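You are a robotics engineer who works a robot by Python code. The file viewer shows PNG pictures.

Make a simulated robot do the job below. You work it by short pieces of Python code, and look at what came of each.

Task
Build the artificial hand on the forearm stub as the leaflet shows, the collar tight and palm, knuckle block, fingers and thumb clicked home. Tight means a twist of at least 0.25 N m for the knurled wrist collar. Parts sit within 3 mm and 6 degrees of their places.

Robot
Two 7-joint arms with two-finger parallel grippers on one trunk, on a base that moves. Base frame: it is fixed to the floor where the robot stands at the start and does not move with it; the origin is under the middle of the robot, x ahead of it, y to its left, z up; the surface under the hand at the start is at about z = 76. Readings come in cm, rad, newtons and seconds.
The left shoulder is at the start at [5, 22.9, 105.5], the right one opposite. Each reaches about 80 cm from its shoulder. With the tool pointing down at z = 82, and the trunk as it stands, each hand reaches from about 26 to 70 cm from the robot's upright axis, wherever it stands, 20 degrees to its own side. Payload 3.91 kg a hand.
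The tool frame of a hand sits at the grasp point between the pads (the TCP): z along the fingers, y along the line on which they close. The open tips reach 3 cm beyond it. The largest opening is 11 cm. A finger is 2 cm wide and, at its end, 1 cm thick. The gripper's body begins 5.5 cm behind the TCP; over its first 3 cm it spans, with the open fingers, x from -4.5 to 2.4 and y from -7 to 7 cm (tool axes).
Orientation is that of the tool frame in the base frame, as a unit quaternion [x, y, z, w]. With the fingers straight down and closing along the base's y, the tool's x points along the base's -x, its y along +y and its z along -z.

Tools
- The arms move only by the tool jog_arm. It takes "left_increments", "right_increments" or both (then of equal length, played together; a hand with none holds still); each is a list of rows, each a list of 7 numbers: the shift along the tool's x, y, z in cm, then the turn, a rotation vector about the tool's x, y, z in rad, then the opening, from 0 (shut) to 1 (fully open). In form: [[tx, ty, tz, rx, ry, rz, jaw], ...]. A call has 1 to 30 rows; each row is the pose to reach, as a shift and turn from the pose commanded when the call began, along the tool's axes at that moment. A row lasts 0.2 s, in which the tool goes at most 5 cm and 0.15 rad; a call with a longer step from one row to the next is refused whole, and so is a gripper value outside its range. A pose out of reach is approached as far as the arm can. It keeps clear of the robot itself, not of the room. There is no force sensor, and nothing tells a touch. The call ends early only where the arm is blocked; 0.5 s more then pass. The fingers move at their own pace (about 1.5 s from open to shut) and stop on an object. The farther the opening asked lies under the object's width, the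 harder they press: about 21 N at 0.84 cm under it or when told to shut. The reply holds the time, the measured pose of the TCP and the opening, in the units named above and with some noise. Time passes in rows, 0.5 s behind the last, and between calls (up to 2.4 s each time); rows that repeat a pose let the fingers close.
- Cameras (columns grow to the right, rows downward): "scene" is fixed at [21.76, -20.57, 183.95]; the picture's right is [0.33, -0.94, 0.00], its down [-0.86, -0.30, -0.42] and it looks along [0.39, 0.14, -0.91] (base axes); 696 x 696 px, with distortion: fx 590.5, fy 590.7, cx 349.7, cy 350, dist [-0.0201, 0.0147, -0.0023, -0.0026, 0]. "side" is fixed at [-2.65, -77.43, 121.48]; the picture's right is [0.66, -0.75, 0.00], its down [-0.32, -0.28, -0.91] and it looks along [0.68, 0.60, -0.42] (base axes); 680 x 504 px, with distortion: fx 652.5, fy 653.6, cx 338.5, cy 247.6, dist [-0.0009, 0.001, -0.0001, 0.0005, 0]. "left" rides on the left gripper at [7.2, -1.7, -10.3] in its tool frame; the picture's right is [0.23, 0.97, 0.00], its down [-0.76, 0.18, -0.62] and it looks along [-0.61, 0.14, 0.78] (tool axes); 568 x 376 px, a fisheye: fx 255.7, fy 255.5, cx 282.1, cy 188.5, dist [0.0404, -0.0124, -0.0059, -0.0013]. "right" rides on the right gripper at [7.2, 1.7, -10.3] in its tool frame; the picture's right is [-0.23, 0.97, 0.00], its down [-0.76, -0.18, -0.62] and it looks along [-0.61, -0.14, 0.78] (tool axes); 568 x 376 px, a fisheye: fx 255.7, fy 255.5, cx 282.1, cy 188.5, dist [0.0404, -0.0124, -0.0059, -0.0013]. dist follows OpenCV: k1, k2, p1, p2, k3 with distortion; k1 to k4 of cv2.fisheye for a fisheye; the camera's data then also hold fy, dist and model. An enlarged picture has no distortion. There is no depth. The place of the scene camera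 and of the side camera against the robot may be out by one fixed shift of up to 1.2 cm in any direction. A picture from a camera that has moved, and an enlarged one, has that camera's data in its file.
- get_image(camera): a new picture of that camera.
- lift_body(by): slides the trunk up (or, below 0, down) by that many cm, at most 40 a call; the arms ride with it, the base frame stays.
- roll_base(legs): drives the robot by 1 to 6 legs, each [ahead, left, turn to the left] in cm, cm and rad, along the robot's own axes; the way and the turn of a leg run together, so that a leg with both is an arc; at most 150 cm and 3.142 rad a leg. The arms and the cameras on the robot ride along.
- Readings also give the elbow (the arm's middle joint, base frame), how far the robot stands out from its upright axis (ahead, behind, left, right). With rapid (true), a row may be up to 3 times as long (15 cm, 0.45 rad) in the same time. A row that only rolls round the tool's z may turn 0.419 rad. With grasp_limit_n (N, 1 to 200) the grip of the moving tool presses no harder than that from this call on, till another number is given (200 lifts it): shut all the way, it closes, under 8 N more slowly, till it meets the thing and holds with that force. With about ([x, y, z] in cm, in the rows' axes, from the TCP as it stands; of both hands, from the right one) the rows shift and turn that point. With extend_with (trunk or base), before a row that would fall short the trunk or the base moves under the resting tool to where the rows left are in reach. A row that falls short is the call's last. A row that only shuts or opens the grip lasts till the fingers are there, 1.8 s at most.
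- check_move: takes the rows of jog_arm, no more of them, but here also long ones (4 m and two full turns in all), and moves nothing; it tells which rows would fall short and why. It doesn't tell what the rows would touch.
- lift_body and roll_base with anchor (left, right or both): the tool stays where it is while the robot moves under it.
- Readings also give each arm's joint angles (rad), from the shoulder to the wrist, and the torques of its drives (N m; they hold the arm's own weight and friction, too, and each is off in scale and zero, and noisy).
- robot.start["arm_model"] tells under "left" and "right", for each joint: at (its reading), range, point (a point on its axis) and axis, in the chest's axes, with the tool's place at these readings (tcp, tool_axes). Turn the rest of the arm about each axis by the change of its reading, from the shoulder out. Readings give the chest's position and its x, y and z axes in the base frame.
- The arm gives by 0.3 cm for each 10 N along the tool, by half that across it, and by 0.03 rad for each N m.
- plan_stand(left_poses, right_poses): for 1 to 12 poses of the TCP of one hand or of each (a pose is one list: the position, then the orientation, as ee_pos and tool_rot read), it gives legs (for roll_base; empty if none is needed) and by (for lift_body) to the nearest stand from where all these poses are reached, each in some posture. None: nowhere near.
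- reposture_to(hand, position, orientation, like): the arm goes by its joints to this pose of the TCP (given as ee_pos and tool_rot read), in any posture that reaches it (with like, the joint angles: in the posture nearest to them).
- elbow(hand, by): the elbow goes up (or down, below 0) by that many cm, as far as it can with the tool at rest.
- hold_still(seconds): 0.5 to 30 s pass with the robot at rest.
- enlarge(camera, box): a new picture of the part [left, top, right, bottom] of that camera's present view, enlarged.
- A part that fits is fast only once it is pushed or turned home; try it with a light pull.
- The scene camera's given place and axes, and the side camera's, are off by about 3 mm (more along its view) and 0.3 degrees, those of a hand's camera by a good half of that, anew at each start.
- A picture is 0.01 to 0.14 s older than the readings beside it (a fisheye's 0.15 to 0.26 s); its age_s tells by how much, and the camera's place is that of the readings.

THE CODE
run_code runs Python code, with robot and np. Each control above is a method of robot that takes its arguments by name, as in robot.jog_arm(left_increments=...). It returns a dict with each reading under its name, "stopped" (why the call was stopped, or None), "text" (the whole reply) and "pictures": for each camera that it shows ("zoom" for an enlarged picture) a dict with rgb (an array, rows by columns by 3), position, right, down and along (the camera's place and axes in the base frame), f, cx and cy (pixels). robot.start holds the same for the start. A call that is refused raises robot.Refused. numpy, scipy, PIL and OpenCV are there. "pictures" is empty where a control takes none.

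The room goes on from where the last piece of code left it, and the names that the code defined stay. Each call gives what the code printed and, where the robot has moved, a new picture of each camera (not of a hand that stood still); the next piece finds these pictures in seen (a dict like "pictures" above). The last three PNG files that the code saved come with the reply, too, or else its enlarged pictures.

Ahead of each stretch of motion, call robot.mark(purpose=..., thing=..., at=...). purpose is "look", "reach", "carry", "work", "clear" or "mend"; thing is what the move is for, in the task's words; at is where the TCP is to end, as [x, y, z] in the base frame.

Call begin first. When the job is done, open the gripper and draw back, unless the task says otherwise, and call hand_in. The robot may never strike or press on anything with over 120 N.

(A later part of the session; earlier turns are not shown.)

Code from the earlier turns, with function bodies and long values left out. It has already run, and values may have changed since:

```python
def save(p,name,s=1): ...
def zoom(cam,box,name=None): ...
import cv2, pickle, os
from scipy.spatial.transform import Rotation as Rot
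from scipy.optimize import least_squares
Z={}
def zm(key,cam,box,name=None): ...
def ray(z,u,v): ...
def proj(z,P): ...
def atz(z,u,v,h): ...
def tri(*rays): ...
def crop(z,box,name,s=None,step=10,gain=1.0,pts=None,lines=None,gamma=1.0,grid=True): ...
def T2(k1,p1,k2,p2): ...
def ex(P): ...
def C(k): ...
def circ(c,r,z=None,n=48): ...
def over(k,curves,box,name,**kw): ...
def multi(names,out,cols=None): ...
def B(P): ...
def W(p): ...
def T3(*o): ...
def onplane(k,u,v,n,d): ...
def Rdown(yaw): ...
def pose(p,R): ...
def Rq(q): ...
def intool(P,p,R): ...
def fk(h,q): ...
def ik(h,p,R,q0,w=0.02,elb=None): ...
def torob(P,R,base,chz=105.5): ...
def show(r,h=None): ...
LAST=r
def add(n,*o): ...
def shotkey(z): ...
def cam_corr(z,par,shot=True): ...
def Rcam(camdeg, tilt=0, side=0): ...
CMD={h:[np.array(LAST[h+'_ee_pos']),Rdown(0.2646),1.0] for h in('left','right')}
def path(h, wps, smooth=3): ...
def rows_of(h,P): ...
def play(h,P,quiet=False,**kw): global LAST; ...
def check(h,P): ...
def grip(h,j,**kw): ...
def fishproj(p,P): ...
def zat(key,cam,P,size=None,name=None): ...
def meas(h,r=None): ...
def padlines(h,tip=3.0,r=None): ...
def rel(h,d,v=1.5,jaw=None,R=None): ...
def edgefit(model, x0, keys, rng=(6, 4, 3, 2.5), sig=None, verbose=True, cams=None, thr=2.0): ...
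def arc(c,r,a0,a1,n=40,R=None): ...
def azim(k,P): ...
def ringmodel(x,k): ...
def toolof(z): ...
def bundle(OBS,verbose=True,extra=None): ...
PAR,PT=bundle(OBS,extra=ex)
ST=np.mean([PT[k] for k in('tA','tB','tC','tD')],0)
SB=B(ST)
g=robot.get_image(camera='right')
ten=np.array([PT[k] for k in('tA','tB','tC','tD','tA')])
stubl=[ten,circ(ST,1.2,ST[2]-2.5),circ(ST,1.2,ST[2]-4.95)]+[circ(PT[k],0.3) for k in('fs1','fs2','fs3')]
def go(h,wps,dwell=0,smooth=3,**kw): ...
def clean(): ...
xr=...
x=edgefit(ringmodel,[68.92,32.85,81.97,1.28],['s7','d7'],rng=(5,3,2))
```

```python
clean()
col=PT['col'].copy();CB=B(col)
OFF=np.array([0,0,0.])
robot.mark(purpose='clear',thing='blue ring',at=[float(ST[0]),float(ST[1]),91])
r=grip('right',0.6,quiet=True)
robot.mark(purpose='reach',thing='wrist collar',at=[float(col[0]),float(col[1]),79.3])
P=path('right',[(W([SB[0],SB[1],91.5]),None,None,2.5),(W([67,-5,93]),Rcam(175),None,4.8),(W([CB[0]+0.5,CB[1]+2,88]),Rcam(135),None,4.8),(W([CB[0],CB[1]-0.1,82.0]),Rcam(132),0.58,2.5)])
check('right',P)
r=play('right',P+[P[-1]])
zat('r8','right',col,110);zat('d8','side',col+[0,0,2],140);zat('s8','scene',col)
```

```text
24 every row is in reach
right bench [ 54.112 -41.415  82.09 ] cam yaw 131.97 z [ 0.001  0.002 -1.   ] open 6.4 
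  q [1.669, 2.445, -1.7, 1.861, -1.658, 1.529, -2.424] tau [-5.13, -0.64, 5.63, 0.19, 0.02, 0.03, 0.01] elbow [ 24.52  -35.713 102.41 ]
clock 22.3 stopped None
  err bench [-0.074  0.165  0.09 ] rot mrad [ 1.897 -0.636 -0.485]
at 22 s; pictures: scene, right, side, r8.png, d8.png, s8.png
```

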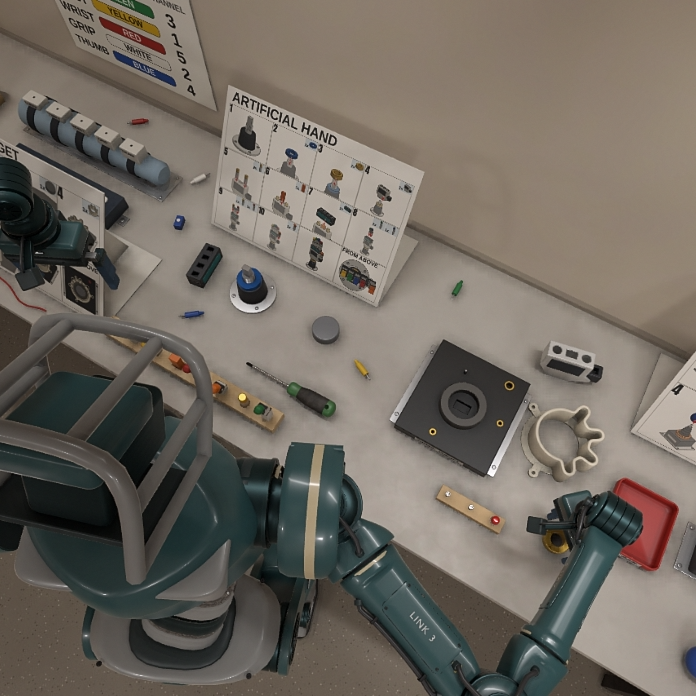

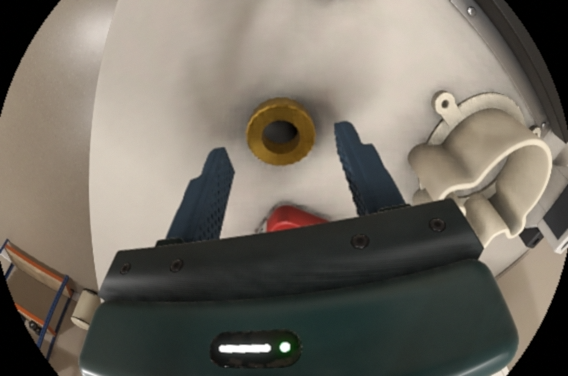

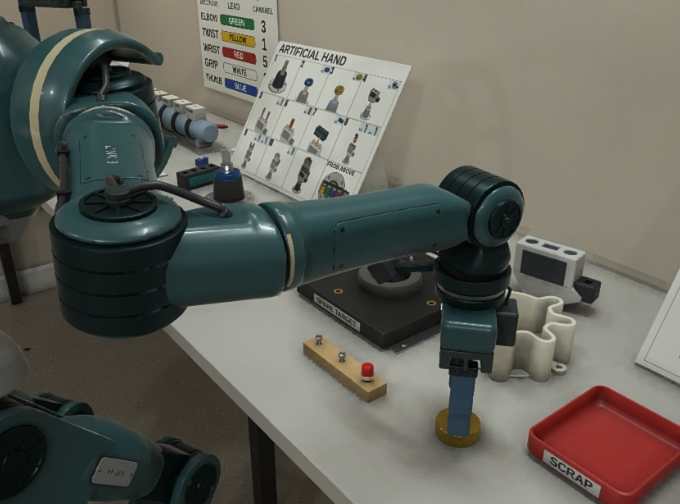

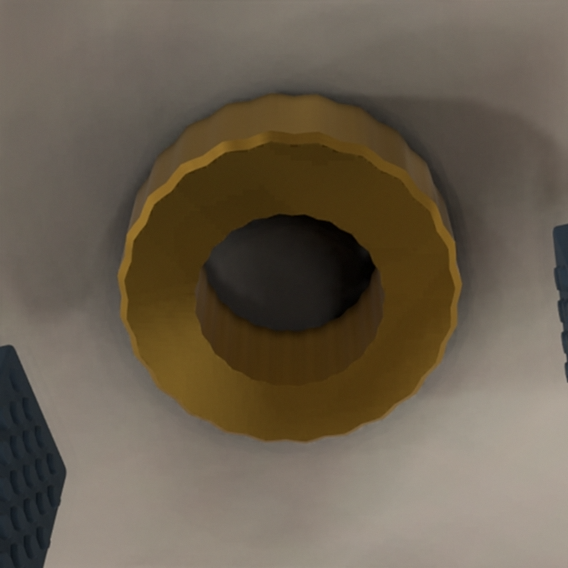

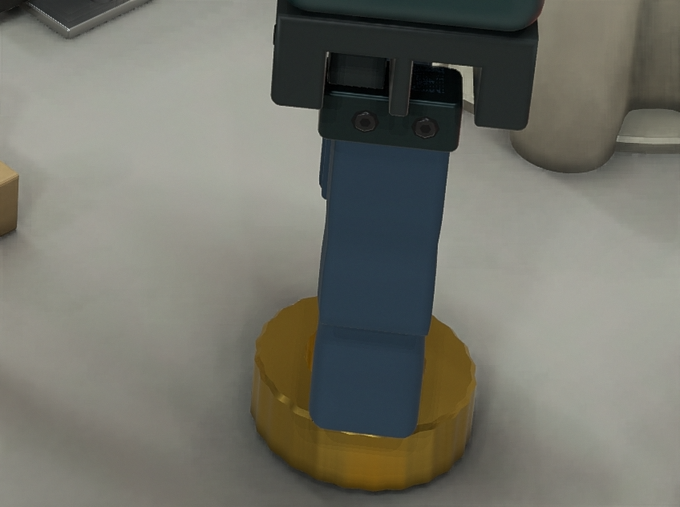

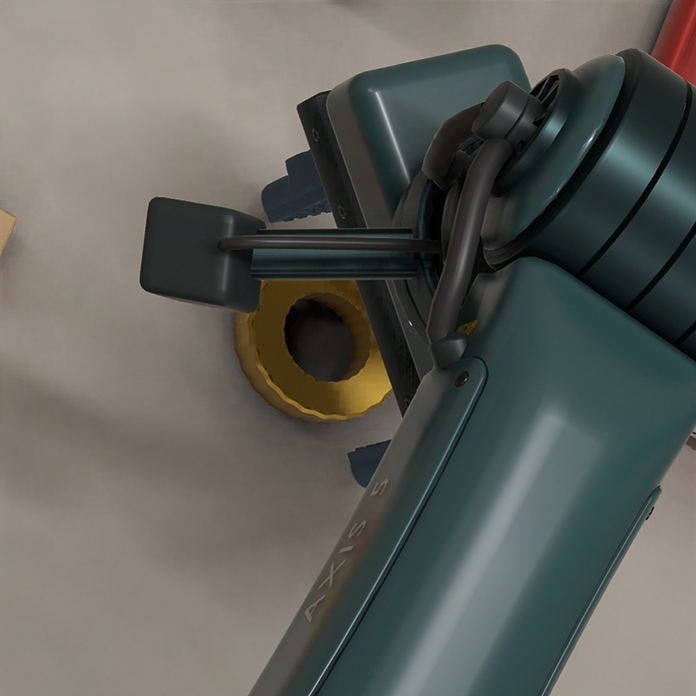

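```python
clean()
def colmodel(x,k):
    c=W(x[:3]);a=azim(k,c)
    return [arc(c-[0,0,0.03],2.25,a+110,a+250,60),arc(c-[0,0,1.56],2.25,a-55,a+55,60),arc(c,1.255,a-70,a+70)]
def Ct(k):
    # hand camera in its own tool frame
    z=Z[k];p,R=toolof(z);c=cam_corr(z,PAR,False);c=dict(c)
    c['position']=R.T@(c['position']-p)
    for a in('right','down','along'): c[a]=R.T@c[a]
    return c
x=edgefit(colmodel,CB,['r8'],rng=(10,6,4,3));print('collar in tool',intool(W(x),*toolof(Z['r8'])))
p,R,o=meas('right');print('by readings',intool(col,p,R))
for u,v in[(310,415),(418,425),(324,200),(444,200)]:
    print(intool(onplane('d8',u,v,R[:,1],p@R[:,1]-(o/2+(0.95 if v>300 else 1.4))),p,R))
over('r8',colmodel(x,'r8'),[90,70,490,470],'m1.png',s=2,grid=False,gamma=.7)
over('d8',padlines('right')+[circ(col,2.28)],[230,250,500,500],'m2.png',s=3,grid=False,gamma=.7)
```

```text
fit [ 54.156 -41.381  77.354] median px 0.92 n 159
collar in tool [-0.127 -0.085  4.817]
by readings [-0.102  0.004  4.528]
[ 1.059 -4.15   2.702]
[-1.031 -4.15   2.629]
[ 1.168 -4.6   -2.818]
[-1.031 -4.6   -3.115]
at 22 s; pictures: m1.png, m2.png
```

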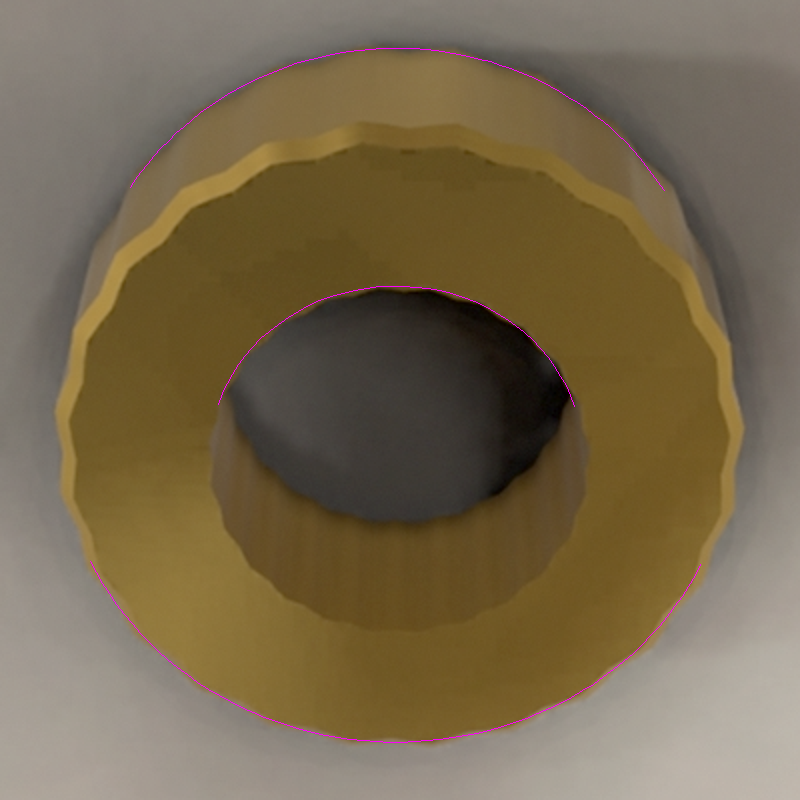

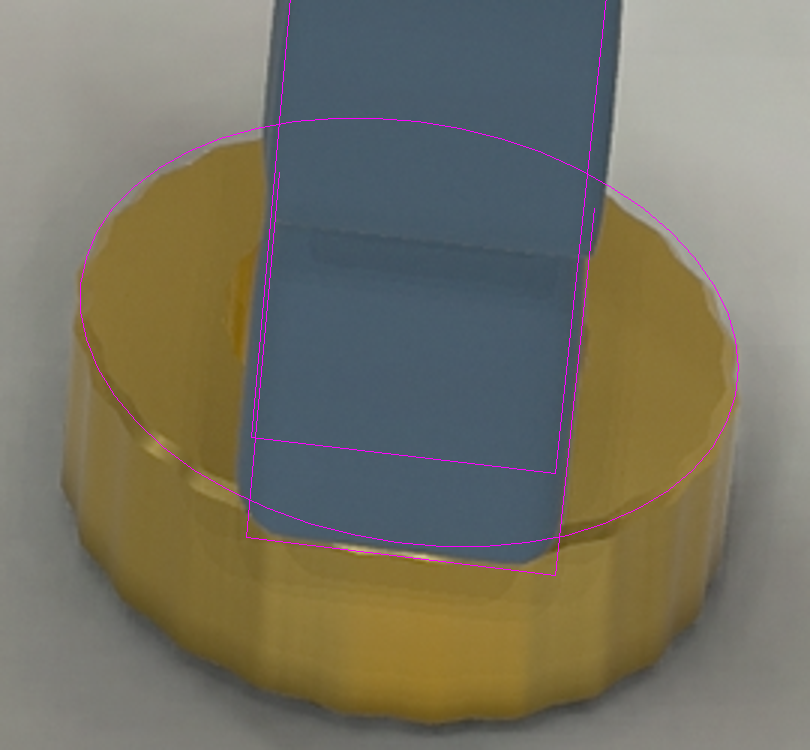

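```python
clean()
r=go('right',[rel('right',[0.055,-0.06,79.27-82.0],1.3,0.53)])
r=grip('right',0.0)
zat('r9','right',col,130,'a.png');zat('d9','side',col+[0,0,1],name='d9.png')
x=edgefit(colmodel,CB,['r9'],rng=(10,6,4,3));print('collar in tool',intool(W(x),*toolof(Z['r9'])))
zc=CMD['right'][0][2]
robot.mark(purpose='carry',thing='wrist collar',at=[float(ST[0]),float(ST[1]),86.5])
P=path('right',[(W([CB[0]+1,CB[1]+1,87]),None,None,2.5),(W([66,-5,93]),Rcam(188),None,4.8),(W([SB[0],SB[1]-3,92.5]),Rcam(243),None,4.8),(W([SB[0]+0.1,SB[1]-0.1,90.0]),Rcam(246),None,2)])
check('right',P)
r=play('right',P+[P[-1]])
zat('r10','right',ST,150);zat('d10','side',ST);zat('s10','scene',ST)
```

```text
right bench [ 54.301 -41.654  79.27 ] cam yaw 132.13 z [ 0.001  0.002 -1.   ] open 5.9 
  q [1.682, 2.435, -1.789, 1.836, -1.689, 1.454, -2.429] tau [-4.74, -0.71, 5.39, 0.26, 0.04, 0.02, 0.02] elbow [ 24.983 -36.051 102.29 ]
clock 23.7 stopped None
  err bench [ 0.059 -0.014  0.   ] rot mrad [ 1.897 -0.636  2.24 ]
right bench [ 54.309 -41.642  79.27 ] cam yaw 132.13 z [ 0.001  0.002 -1.   ] open 4.48 
  q [1.682, 2.435, -1.789, 1.836, -1.689, 1.454, -2.429] tau [-5.05, -1.27, 5.57, -0.13, 0.08, 0.09, -0.03] elbow [ 24.983 -36.051 102.29 ]
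clock 24.8 stopped None
  err bench [ 0.067 -0.002  0.   ] rot mrad [ 1.897 -0.636  2.24 ]
fit [ 54.111 -41.456  77.626] median px 0.82 n 158
collar in tool [0.043 0.003 1.801]
23 every row is in reach
right bench [69.166 32.867 89.95 ] cam yaw -113.92 z [-0.    -0.003 -1.   ] open 4.48 
  q [1.611, 0.188, -1.484, 1.216, -1.567, 1.676, -2.808] tau [16.95, 0.74, 5.2, -0.46, 0.01, -0.04, 0.0] elbow [ 64.306   3.183 106.28 ]
clock 29.8 stopped None
  err bench [ 0.14   0.122 -0.05 ] rot mrad [-2.809  0.321  1.356]
at 30 s; pictures: scene, right, side, r10.png, d10.png, s10.png
```

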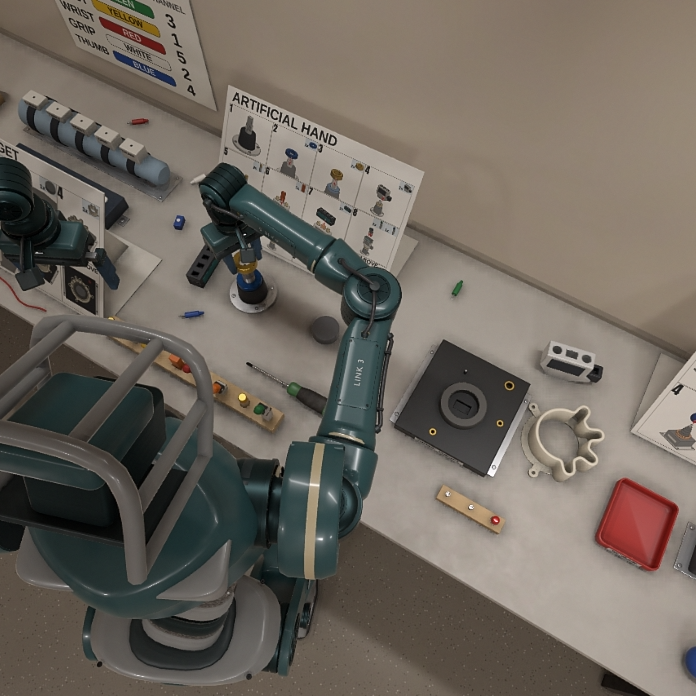

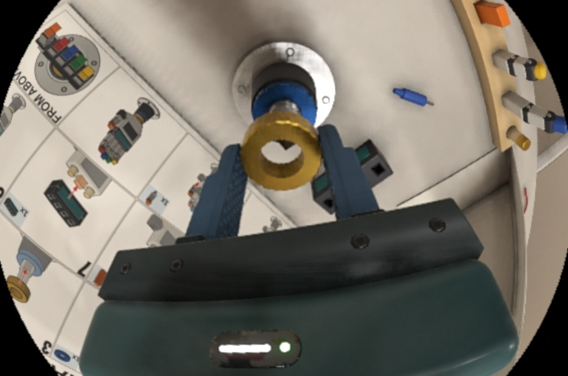

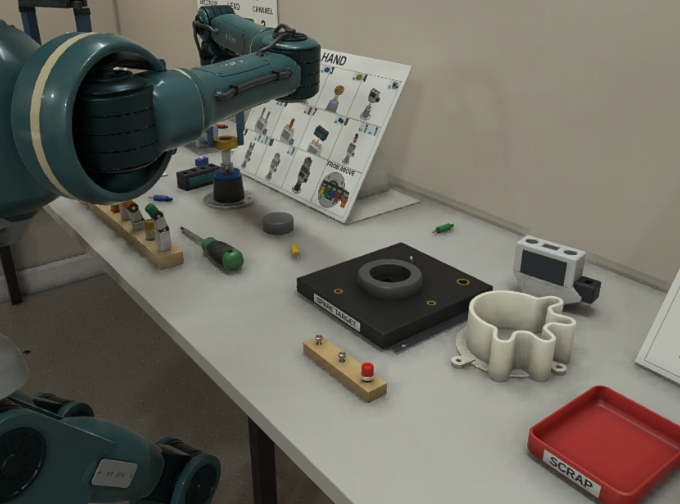

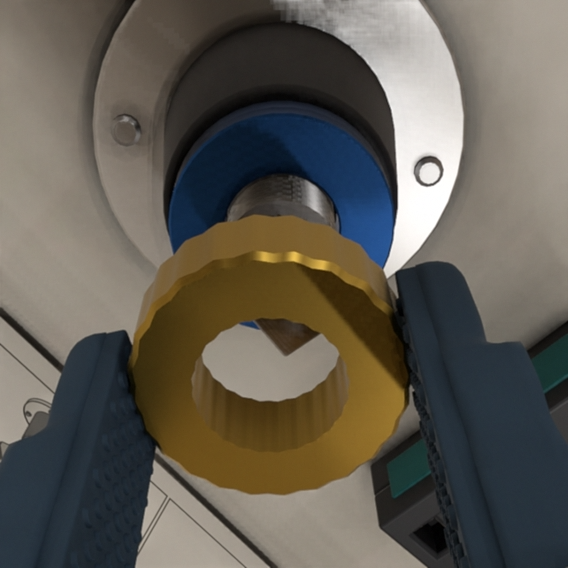

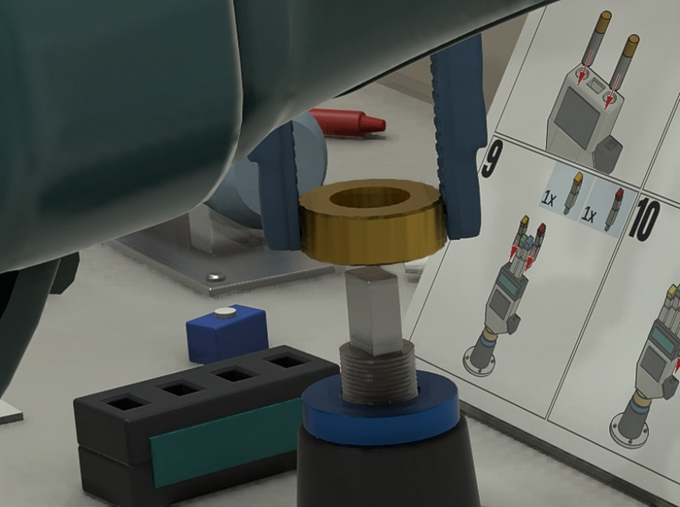

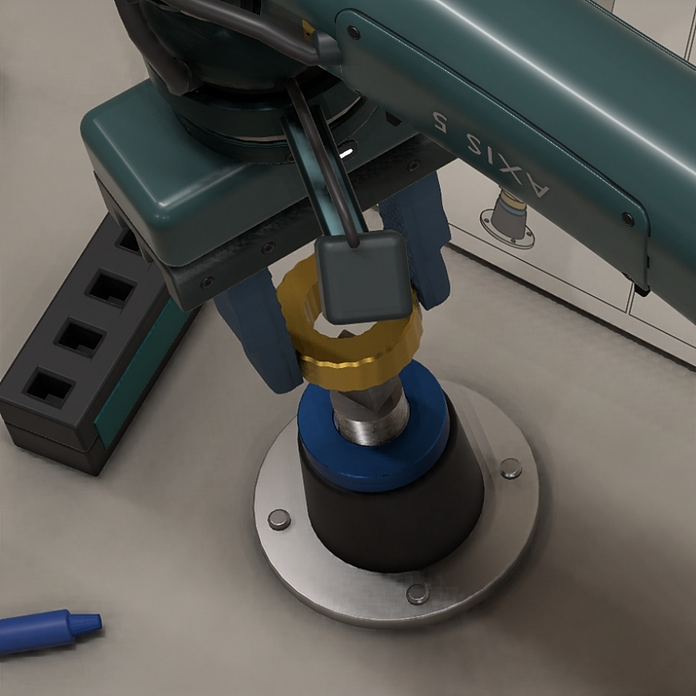

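```python
clean()
print(LAST['chest position'])
def colmodel2(x,k):
    c=W(x[:3]);a=azim(k,c)
    L=[arc(c-[0,0,1.56],x[3],a-55,a+55,60),arc(c,1.255,a-60,a+60)]
    if k[0]!='s': L.append(arc(c-[0,0,0.04],x[3],a+125,a+235,60))
    return L
def pnp(k,obs,sp=0.08,sr=0.002):
    c0=cam_corr(Z[k],PAR,False)
    def mk(s):
        c=dict(c0);R=Rot.from_rotvec(s[3:]).as_matrix();c['position']=c0['position']+s[:3]
        for a in('right','down','along'):c[a]=R@c0[a]
        return c
    def res(s): return np.r_[np.concatenate([proj(mk(s),P)-[u,v] for P,u,v in obs]),s[:3]/sp,s[3:]/sr]
    s=least_squares(res,np.zeros(6),x_scale='jac');print('pnp',B(s.x[:3]),1000*s.x[3:],np.round(s.fun[:-6],1));PAR['shots'][shotkey(Z[k])]=s.x
pnp('r10',[(PT['fs1'],427.5,172.5),(PT['fs3'],122.5,132),(PT['tA'],286,356.5)])
for ks in(['s10','d10'],['r10'],['s10','d10','r10']):
    x=edgefit(colmodel2,[69.1,32.85,88.3,2.24],ks,rng=(8,5,3,2),sig=[1,1,.1,.02]);print(ks,'collar - stub',x[:3]-SB,intool(W(x[:3]),*toolof(Z['r10'])))
over('s10',colmodel2(x,'s10'),[230,220,470,480],'a.png',s=3,grid=False,gamma=.7)
over('d10',colmodel2(x,'d10')+stubl,[240,160,500,420],'b.png',s=3,grid=False,gamma=.7)
multi(['a.png','b.png'],'m1.png')
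over('r10',colmodel2(x,'r10')+stubl,[80,60,500,520],'m2.png',s=2,grid=False,gamma=.7)
```

```text
[22.61, 7.35, 104.62]
pnp [0.053 0.036 0.064] [ 2.283  1.388 -1.208] [ 0.9  0.6  0.8 -0.9 -1.3  0.5]
fit [69.099 32.9   88.368  2.277] median px 0.26 n 261
['s10', 'd10'] collar - stub [0.172 0.056 2.453] [-0.096  0.091  1.677]
fit [69.196 32.849 88.195  2.287] median px 0.52 n 164
['r10'] collar - stub [0.269 0.005 2.28 ] [-0.09  -0.018  1.85 ]
fit [69.119 32.772 88.397  2.246] median px 0.7 n 410
['s10', 'd10', 'r10'] collar - stub [ 0.192 -0.072  2.481] [0.013 0.02  1.649]
at 30 s; pictures: m1.png, m2.png
```

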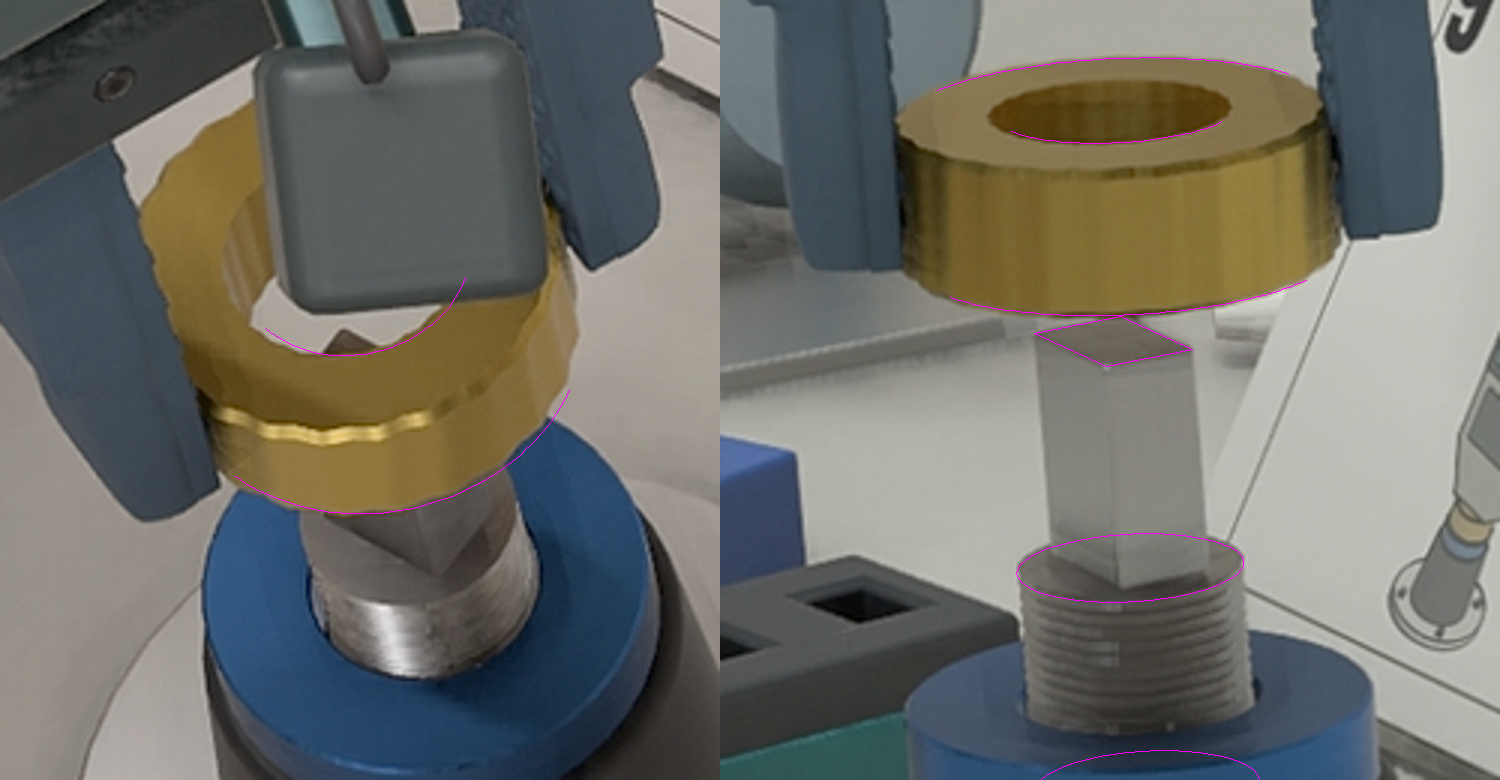

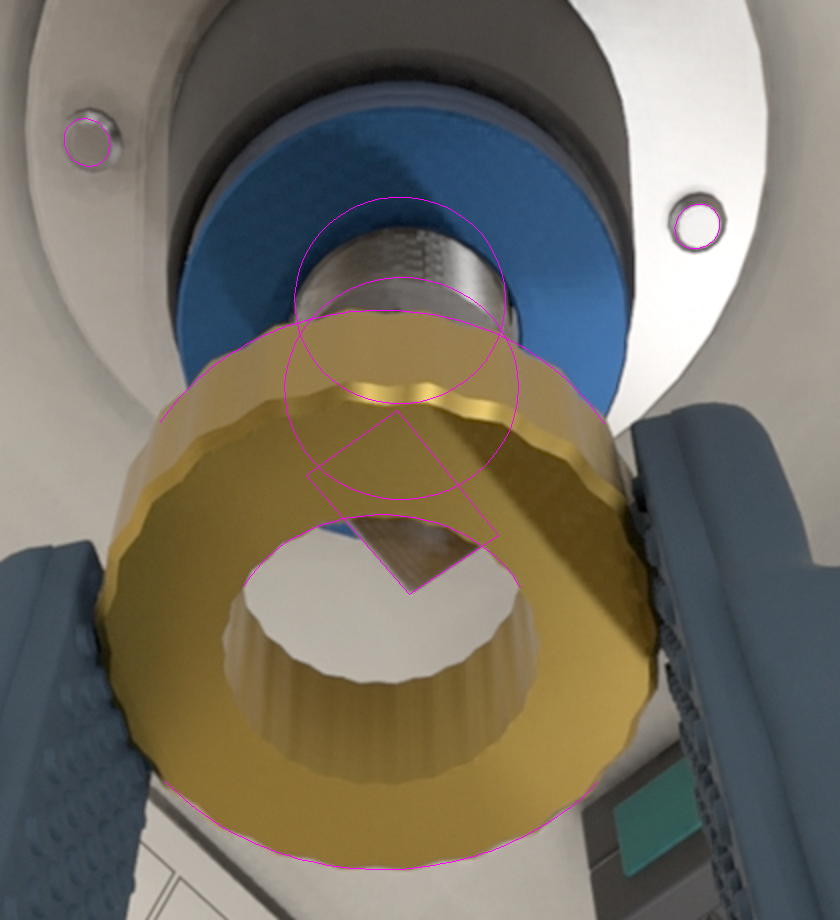

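```python
clean()
r=go('right',[rel('right',[-0.19,-0.01,-0.7],0.7),rel('right',[-0.19,-0.01,-3.05],1.1)],dwell=1,smooth=2)
zat('r11','right',ST-[0,0,1],150,'r11.png');zat('d11','side',ST,name='a.png');zat('s11','scene',ST,name='a.png')
for ks in(['s11','d11'],):
    x=edgefit(colmodel2,[68.93,32.85,85.3,2.26],ks,rng=(8,5,3,2),sig=[1,1,.1,.02]);print(ks,'collar - stub',x[:3]-SB)
over('s11',colmodel2(x,'s11')+stubl,[230,260,470,520],'a.png',s=3,grid=False,gamma=.7)
over('d11',colmodel2(x,'d11')+stubl,[240,200,500,460],'b.png',s=3,grid=False,gamma=.7)
multi(['a.png','b.png'],'m1.png')
over('r11',colmodel2(x,'r11')+stubl,[80,60,500,520],'m2.png',s=2,step=20,gamma=.7)
```

```text
right bench [68.843 32.906 87.01 ] cam yaw -114.02 z [ 0.  0. -1.] open 4.48 
  q [1.564, 0.195, -1.508, 1.239, -1.597, 1.628, -2.794] tau [16.78, 0.5, 5.26, -0.11, 0.03, 0.04, 0.0] elbow [ 64.986   3.304 104.39 ]
clock 31.2 stopped None
  err bench [0.006 0.171 0.06 ] rot mrad [ 0.     0.    -0.417]
fit [68.799 32.936 85.396  2.272] median px 0.49 n 241
['s11', 'd11'] collar - stub [-0.128  0.092 -0.52 ]
at 31 s; pictures: scene, right, side, r11.png, m1.png, m2.png
```

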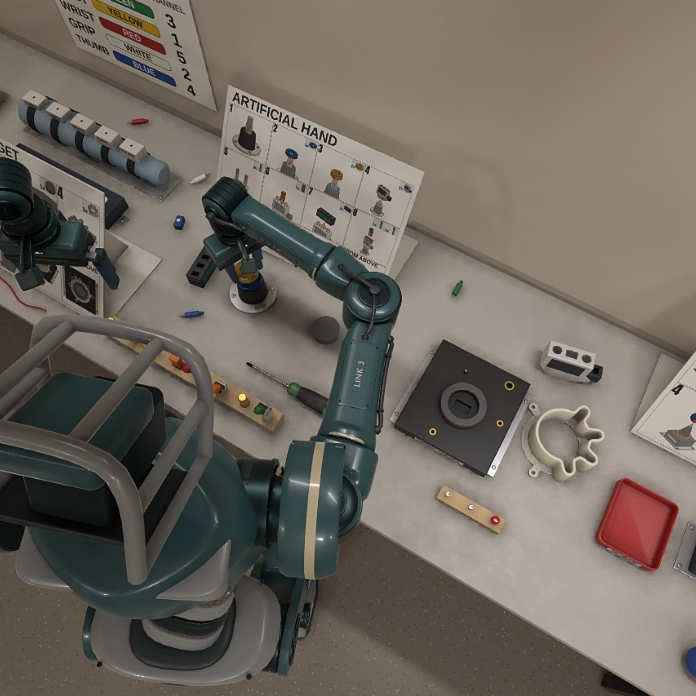

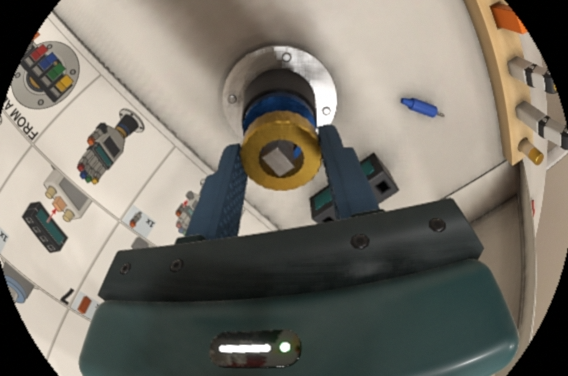

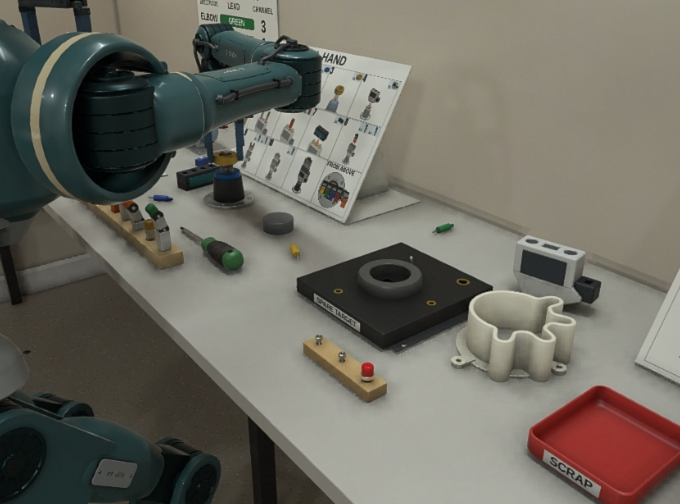

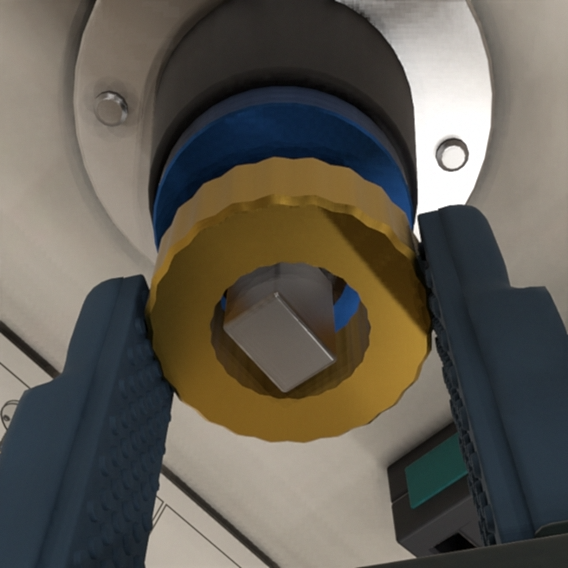

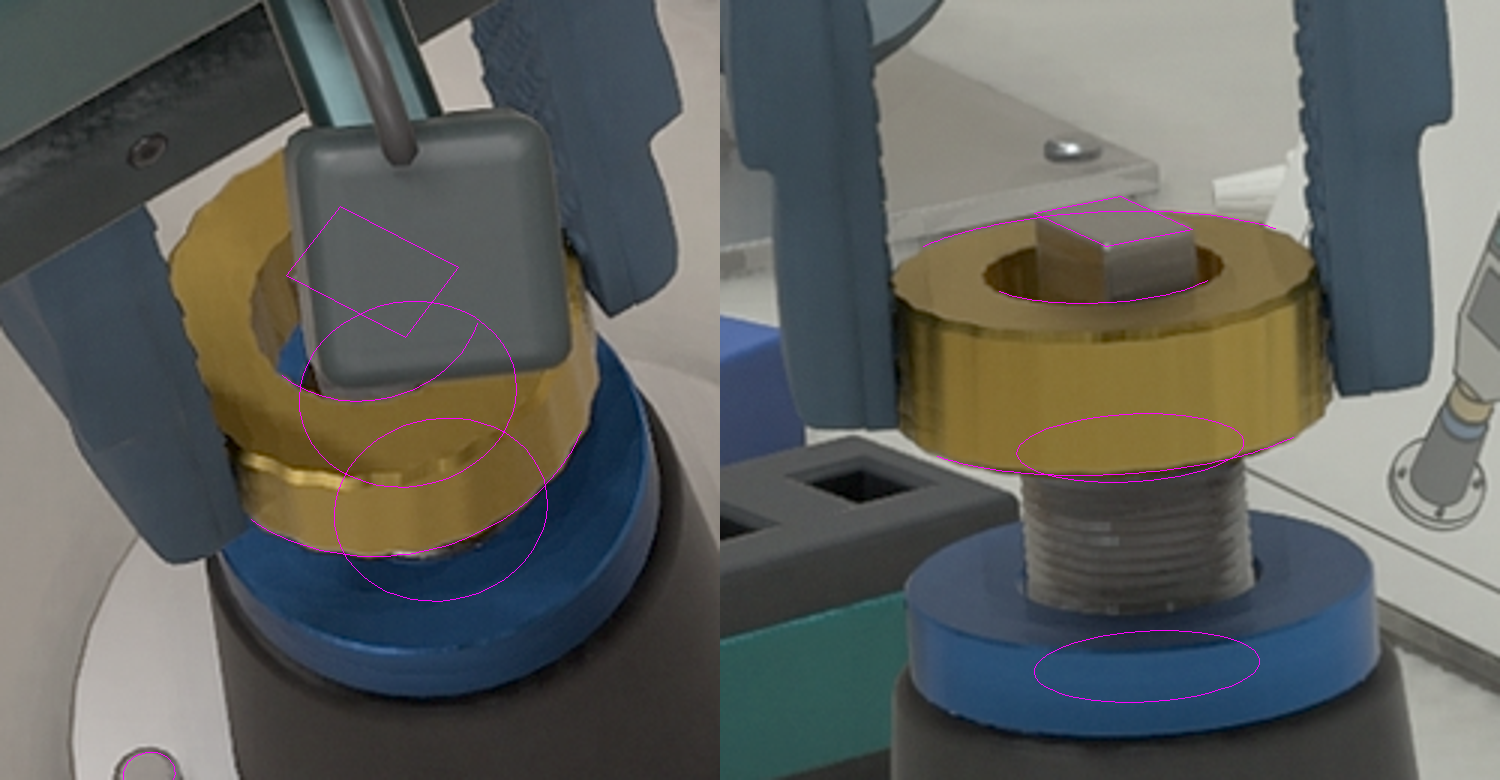

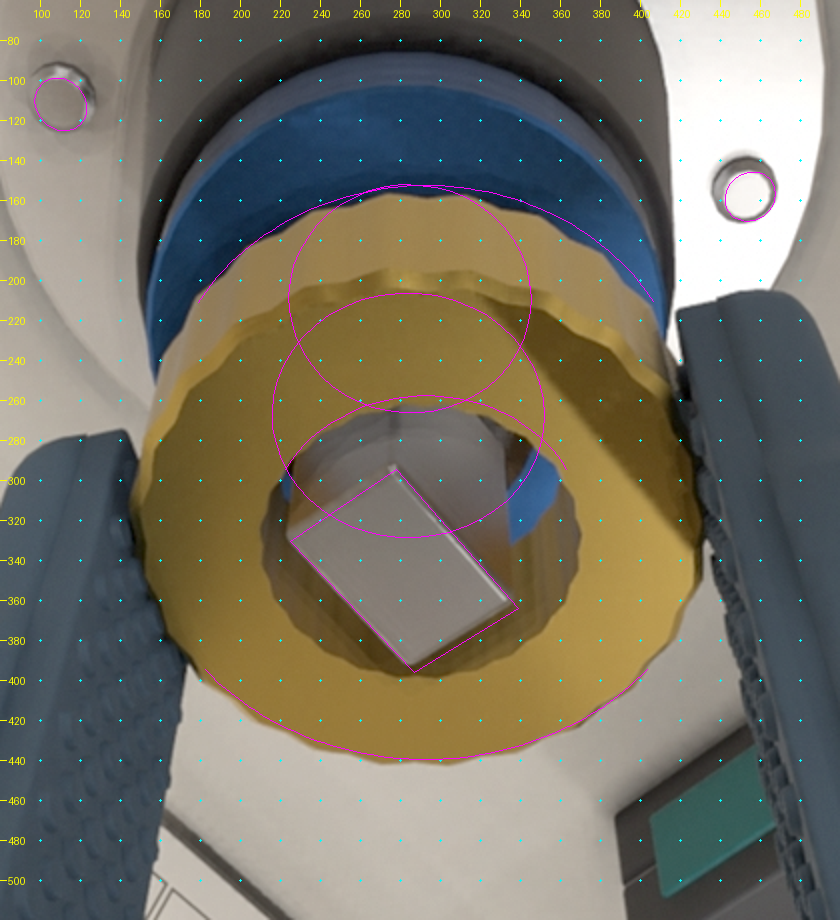

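```python
clean()
pnp('r11',[(PT['fs1'],453.5,157),(PT['fs3'],108.5,110),(PT['tA'],285,393.5),(PT['tB'],223.5,327.5),(PT['tC'],276.5,292.5),(PT['tD'],336,361)])
def colmodel3(x,k):
    c=W(x[:3]);a=azim(k,c)
    return [arc(c,1.26,a-70,a+70),arc(c,1.26,a+110,a+250),arc(c-[0,0,1.56],x[3],a-55,a+55,60)]
x=edgefit(colmodel3,[68.85,32.9,85.35,2.26],['r11'],rng=(8,5,3,2),sig=[1,1,.003,.02]);print('collar - stub',x[:3]-SB,intool(W(x[:3]),*toolof(Z['r11'])))
print(LAST['chest position'])
```

```text
pnp [-0.007  0.026  0.036] [ 0.524 -0.121  0.822] [-0.2 -0.3  0.4  0.3  0.1 -0.1 -0.6  0.6 -0.6 -0.6  1.1  0.3]
fit [68.854 32.978 85.505  2.278] median px 0.49 n 144
collar - stub [-0.073  0.134 -0.411] [0.028 0.039 1.69 ]
[22.61, 7.35, 104.62]
at 31 s; pictures: none, as the robot has not moved
```

```python
r=go('right',[rel('right',[0.085,-0.10,-0.15],0.2),rel('right',[0.085,-0.10,-0.75],0.3)],dwell=0,smooth=2)
def colz(tag,guess,fix=False):
    zat('d'+tag,'side',ST-[0,0,1.5],name='a.png');zat('s'+tag,'scene',ST,name='b.png')
    x=edgefit(colmodel2,[SB[0],SB[1],guess,2.27],['d'+tag] if fix else ['s'+tag,'d'+tag],rng=(10,6,3,2),sig=[.03,.03,1,.02] if fix else [.2,.2,1,.02],verbose=False)
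    print('collar - stub',x[:3]-SB,'top',round(x[2],3))
    over('s'+tag,colmodel2(x,'s'+tag),[230,260,470,520],'a.png',s=2,grid=False,gamma=.7)
    over('d'+tag,colmodel2(x,'d'+tag),[230,170,500,430],'b.png',s=3,grid=False,gamma=.7)
    multi(['a.png','b.png'],'m1.png');return x
x=colz('12',84.8)
```

```text
right bench [68.859 32.716 86.5  ] cam yaw -114.02 z [ 0.002  0.001 -1.   ] open 4.48 
  q [1.553, 0.202, -1.513, 1.25, -1.606, 1.616, -2.791] tau [15.77, 0.11, 4.82, 0.05, 0.45, 0.36, -0.04] elbow [ 64.748   2.902 104.28 ]
clock 32.1 stopped None
  err bench [-0.062  0.081  0.3  ] rot mrad [ 1.244 -1.566 -0.417]
collar - stub [-0.064 -0.053 -1.123] top 84.793
at 32 s; pictures: scene, right, side, m1.png
```

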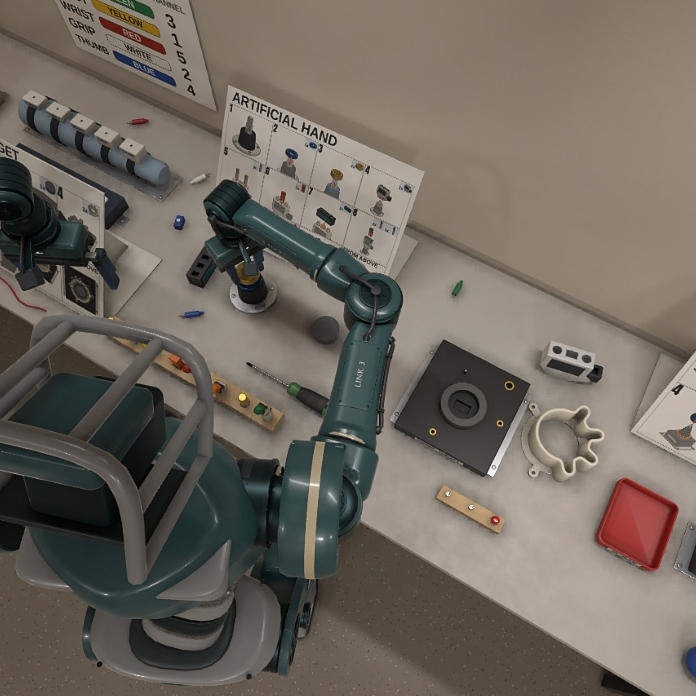

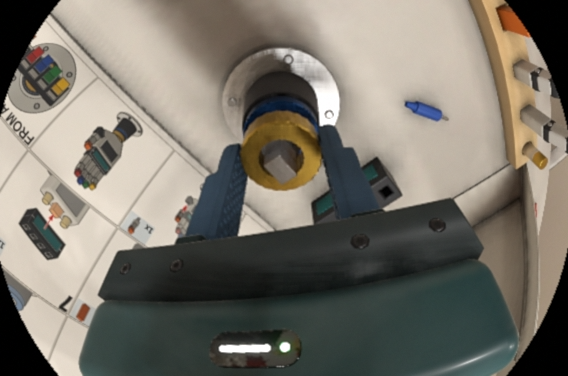

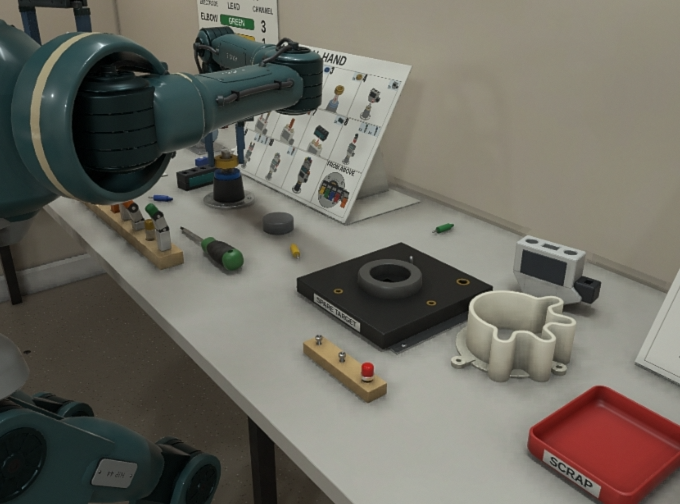

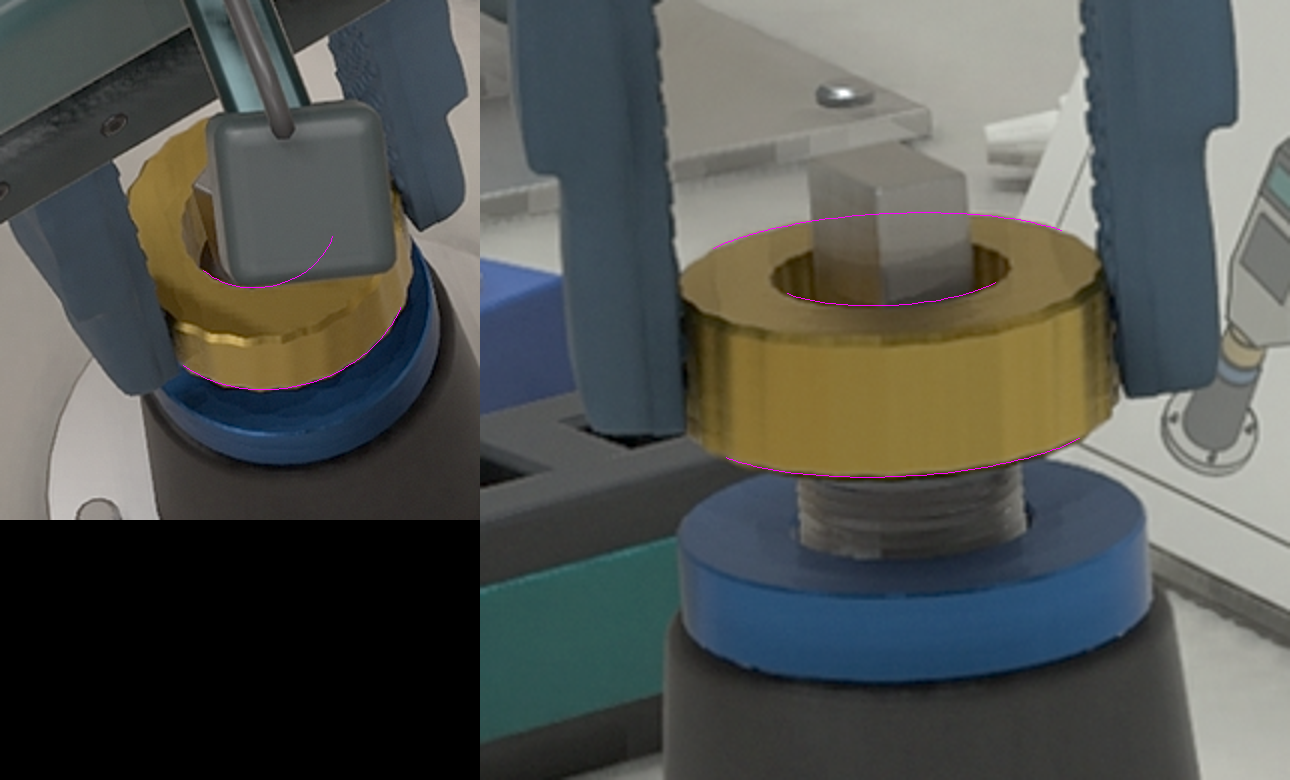

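```python
clean()
r=go('right',[rel('right',[0.06,0.06,-0.1],0.1),rel('right',[0.06,0.06,-0.4],0.2)],dwell=0,smooth=1)
x=colz('13',84.5)
```

```text
right bench [68.907 32.837 85.85 ] cam yaw -114.02 z [ 0.  0. -1.] open 4.48 
  q [1.545, 0.199, -1.52, 1.243, -1.609, 1.609, -2.794] tau [16.62, -0.64, 5.37, -0.46, 0.16, 0.02, -0.03] elbow [ 64.853   2.882 103.9  ]
clock 33.1 stopped None
  err bench [-0.074  0.142  0.05 ] rot mrad [ 0.     0.    -0.417]
collar - stub [-0.094 -0.074 -1.725] top 84.19
at 33 s; pictures: scene, right, side, m1.png
```

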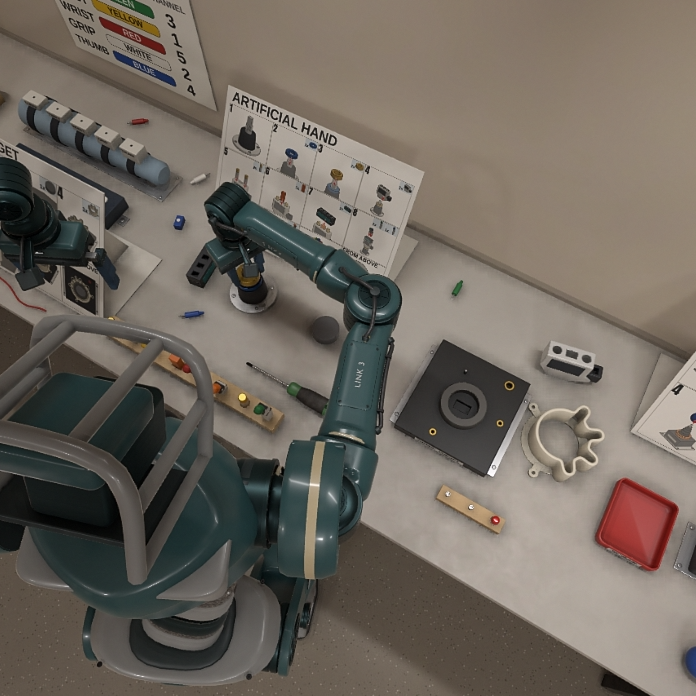

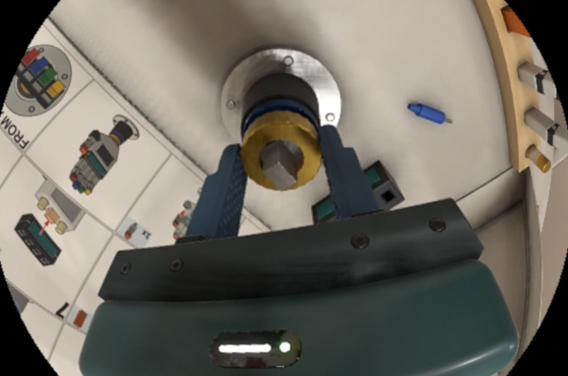

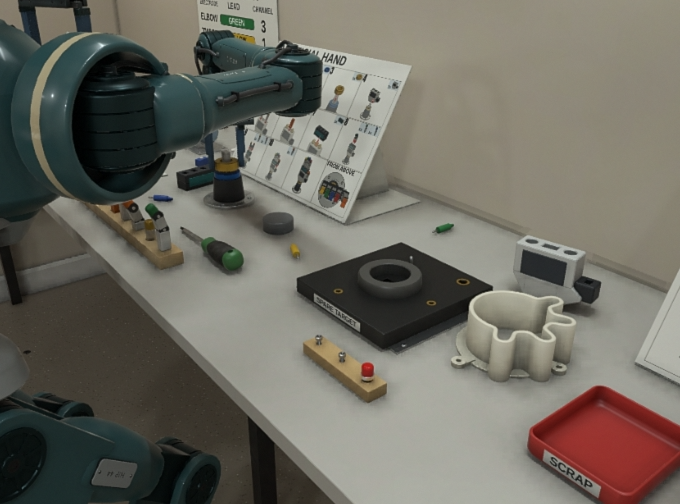

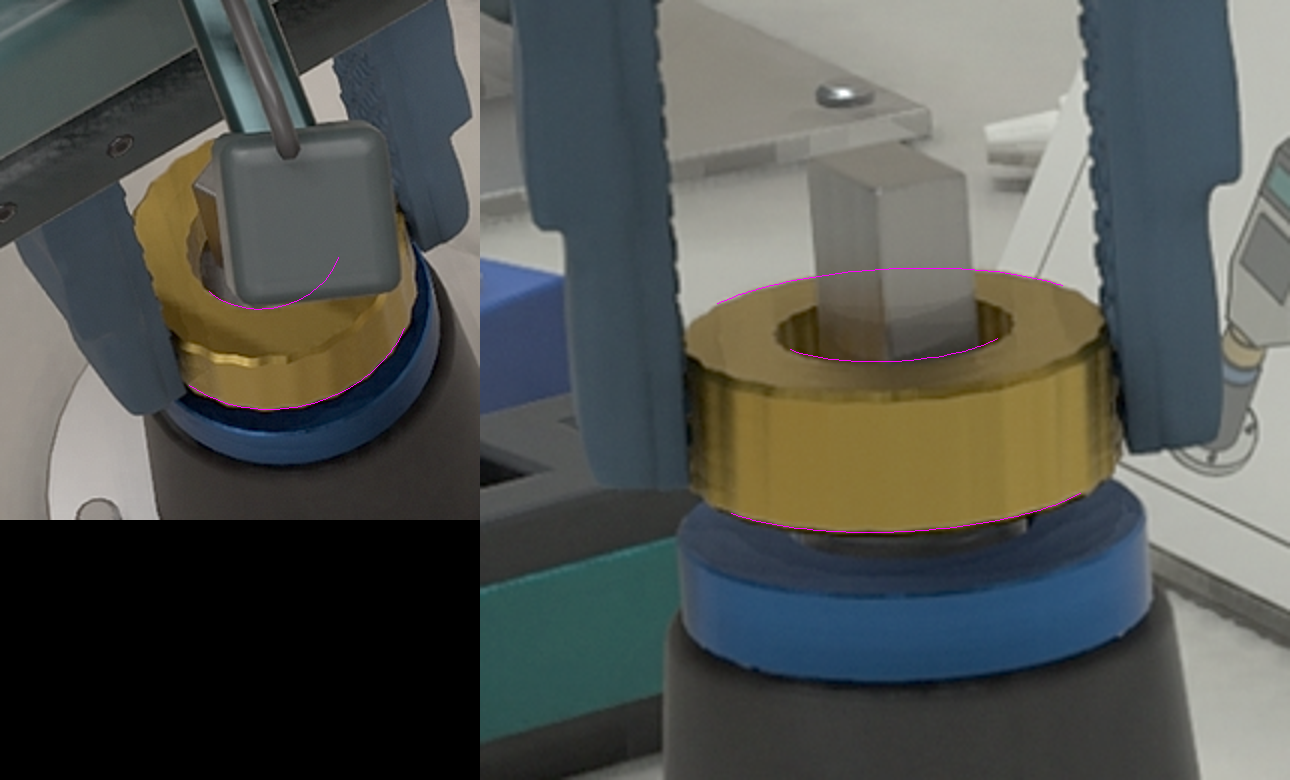

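```python
clean()
r=go('right',[rel('right',[0.03,0.0,-0.5],0.2)],dwell=0,smooth=1)
x=colz('14',83.85,fix=True)
```

```text
right bench [68.983 32.709 85.79 ] cam yaw -114.02 z [ 0.  0. -1.] open 4.48 
  q [1.543, 0.199, -1.52, 1.239, -1.613, 1.606, -2.796] tau [13.54, -0.52, 3.77, -0.39, 0.04, -0.22, -0.04] elbow [ 64.77    2.784 104.05 ]
clock 33.9 stopped None
  err bench [-0.029  0.014  0.49 ] rot mrad [ 0.     0.    -0.417]
collar - stub [ 0.     0.001 -1.883] top 84.033
at 34 s; pictures: scene, side, m1.png
```

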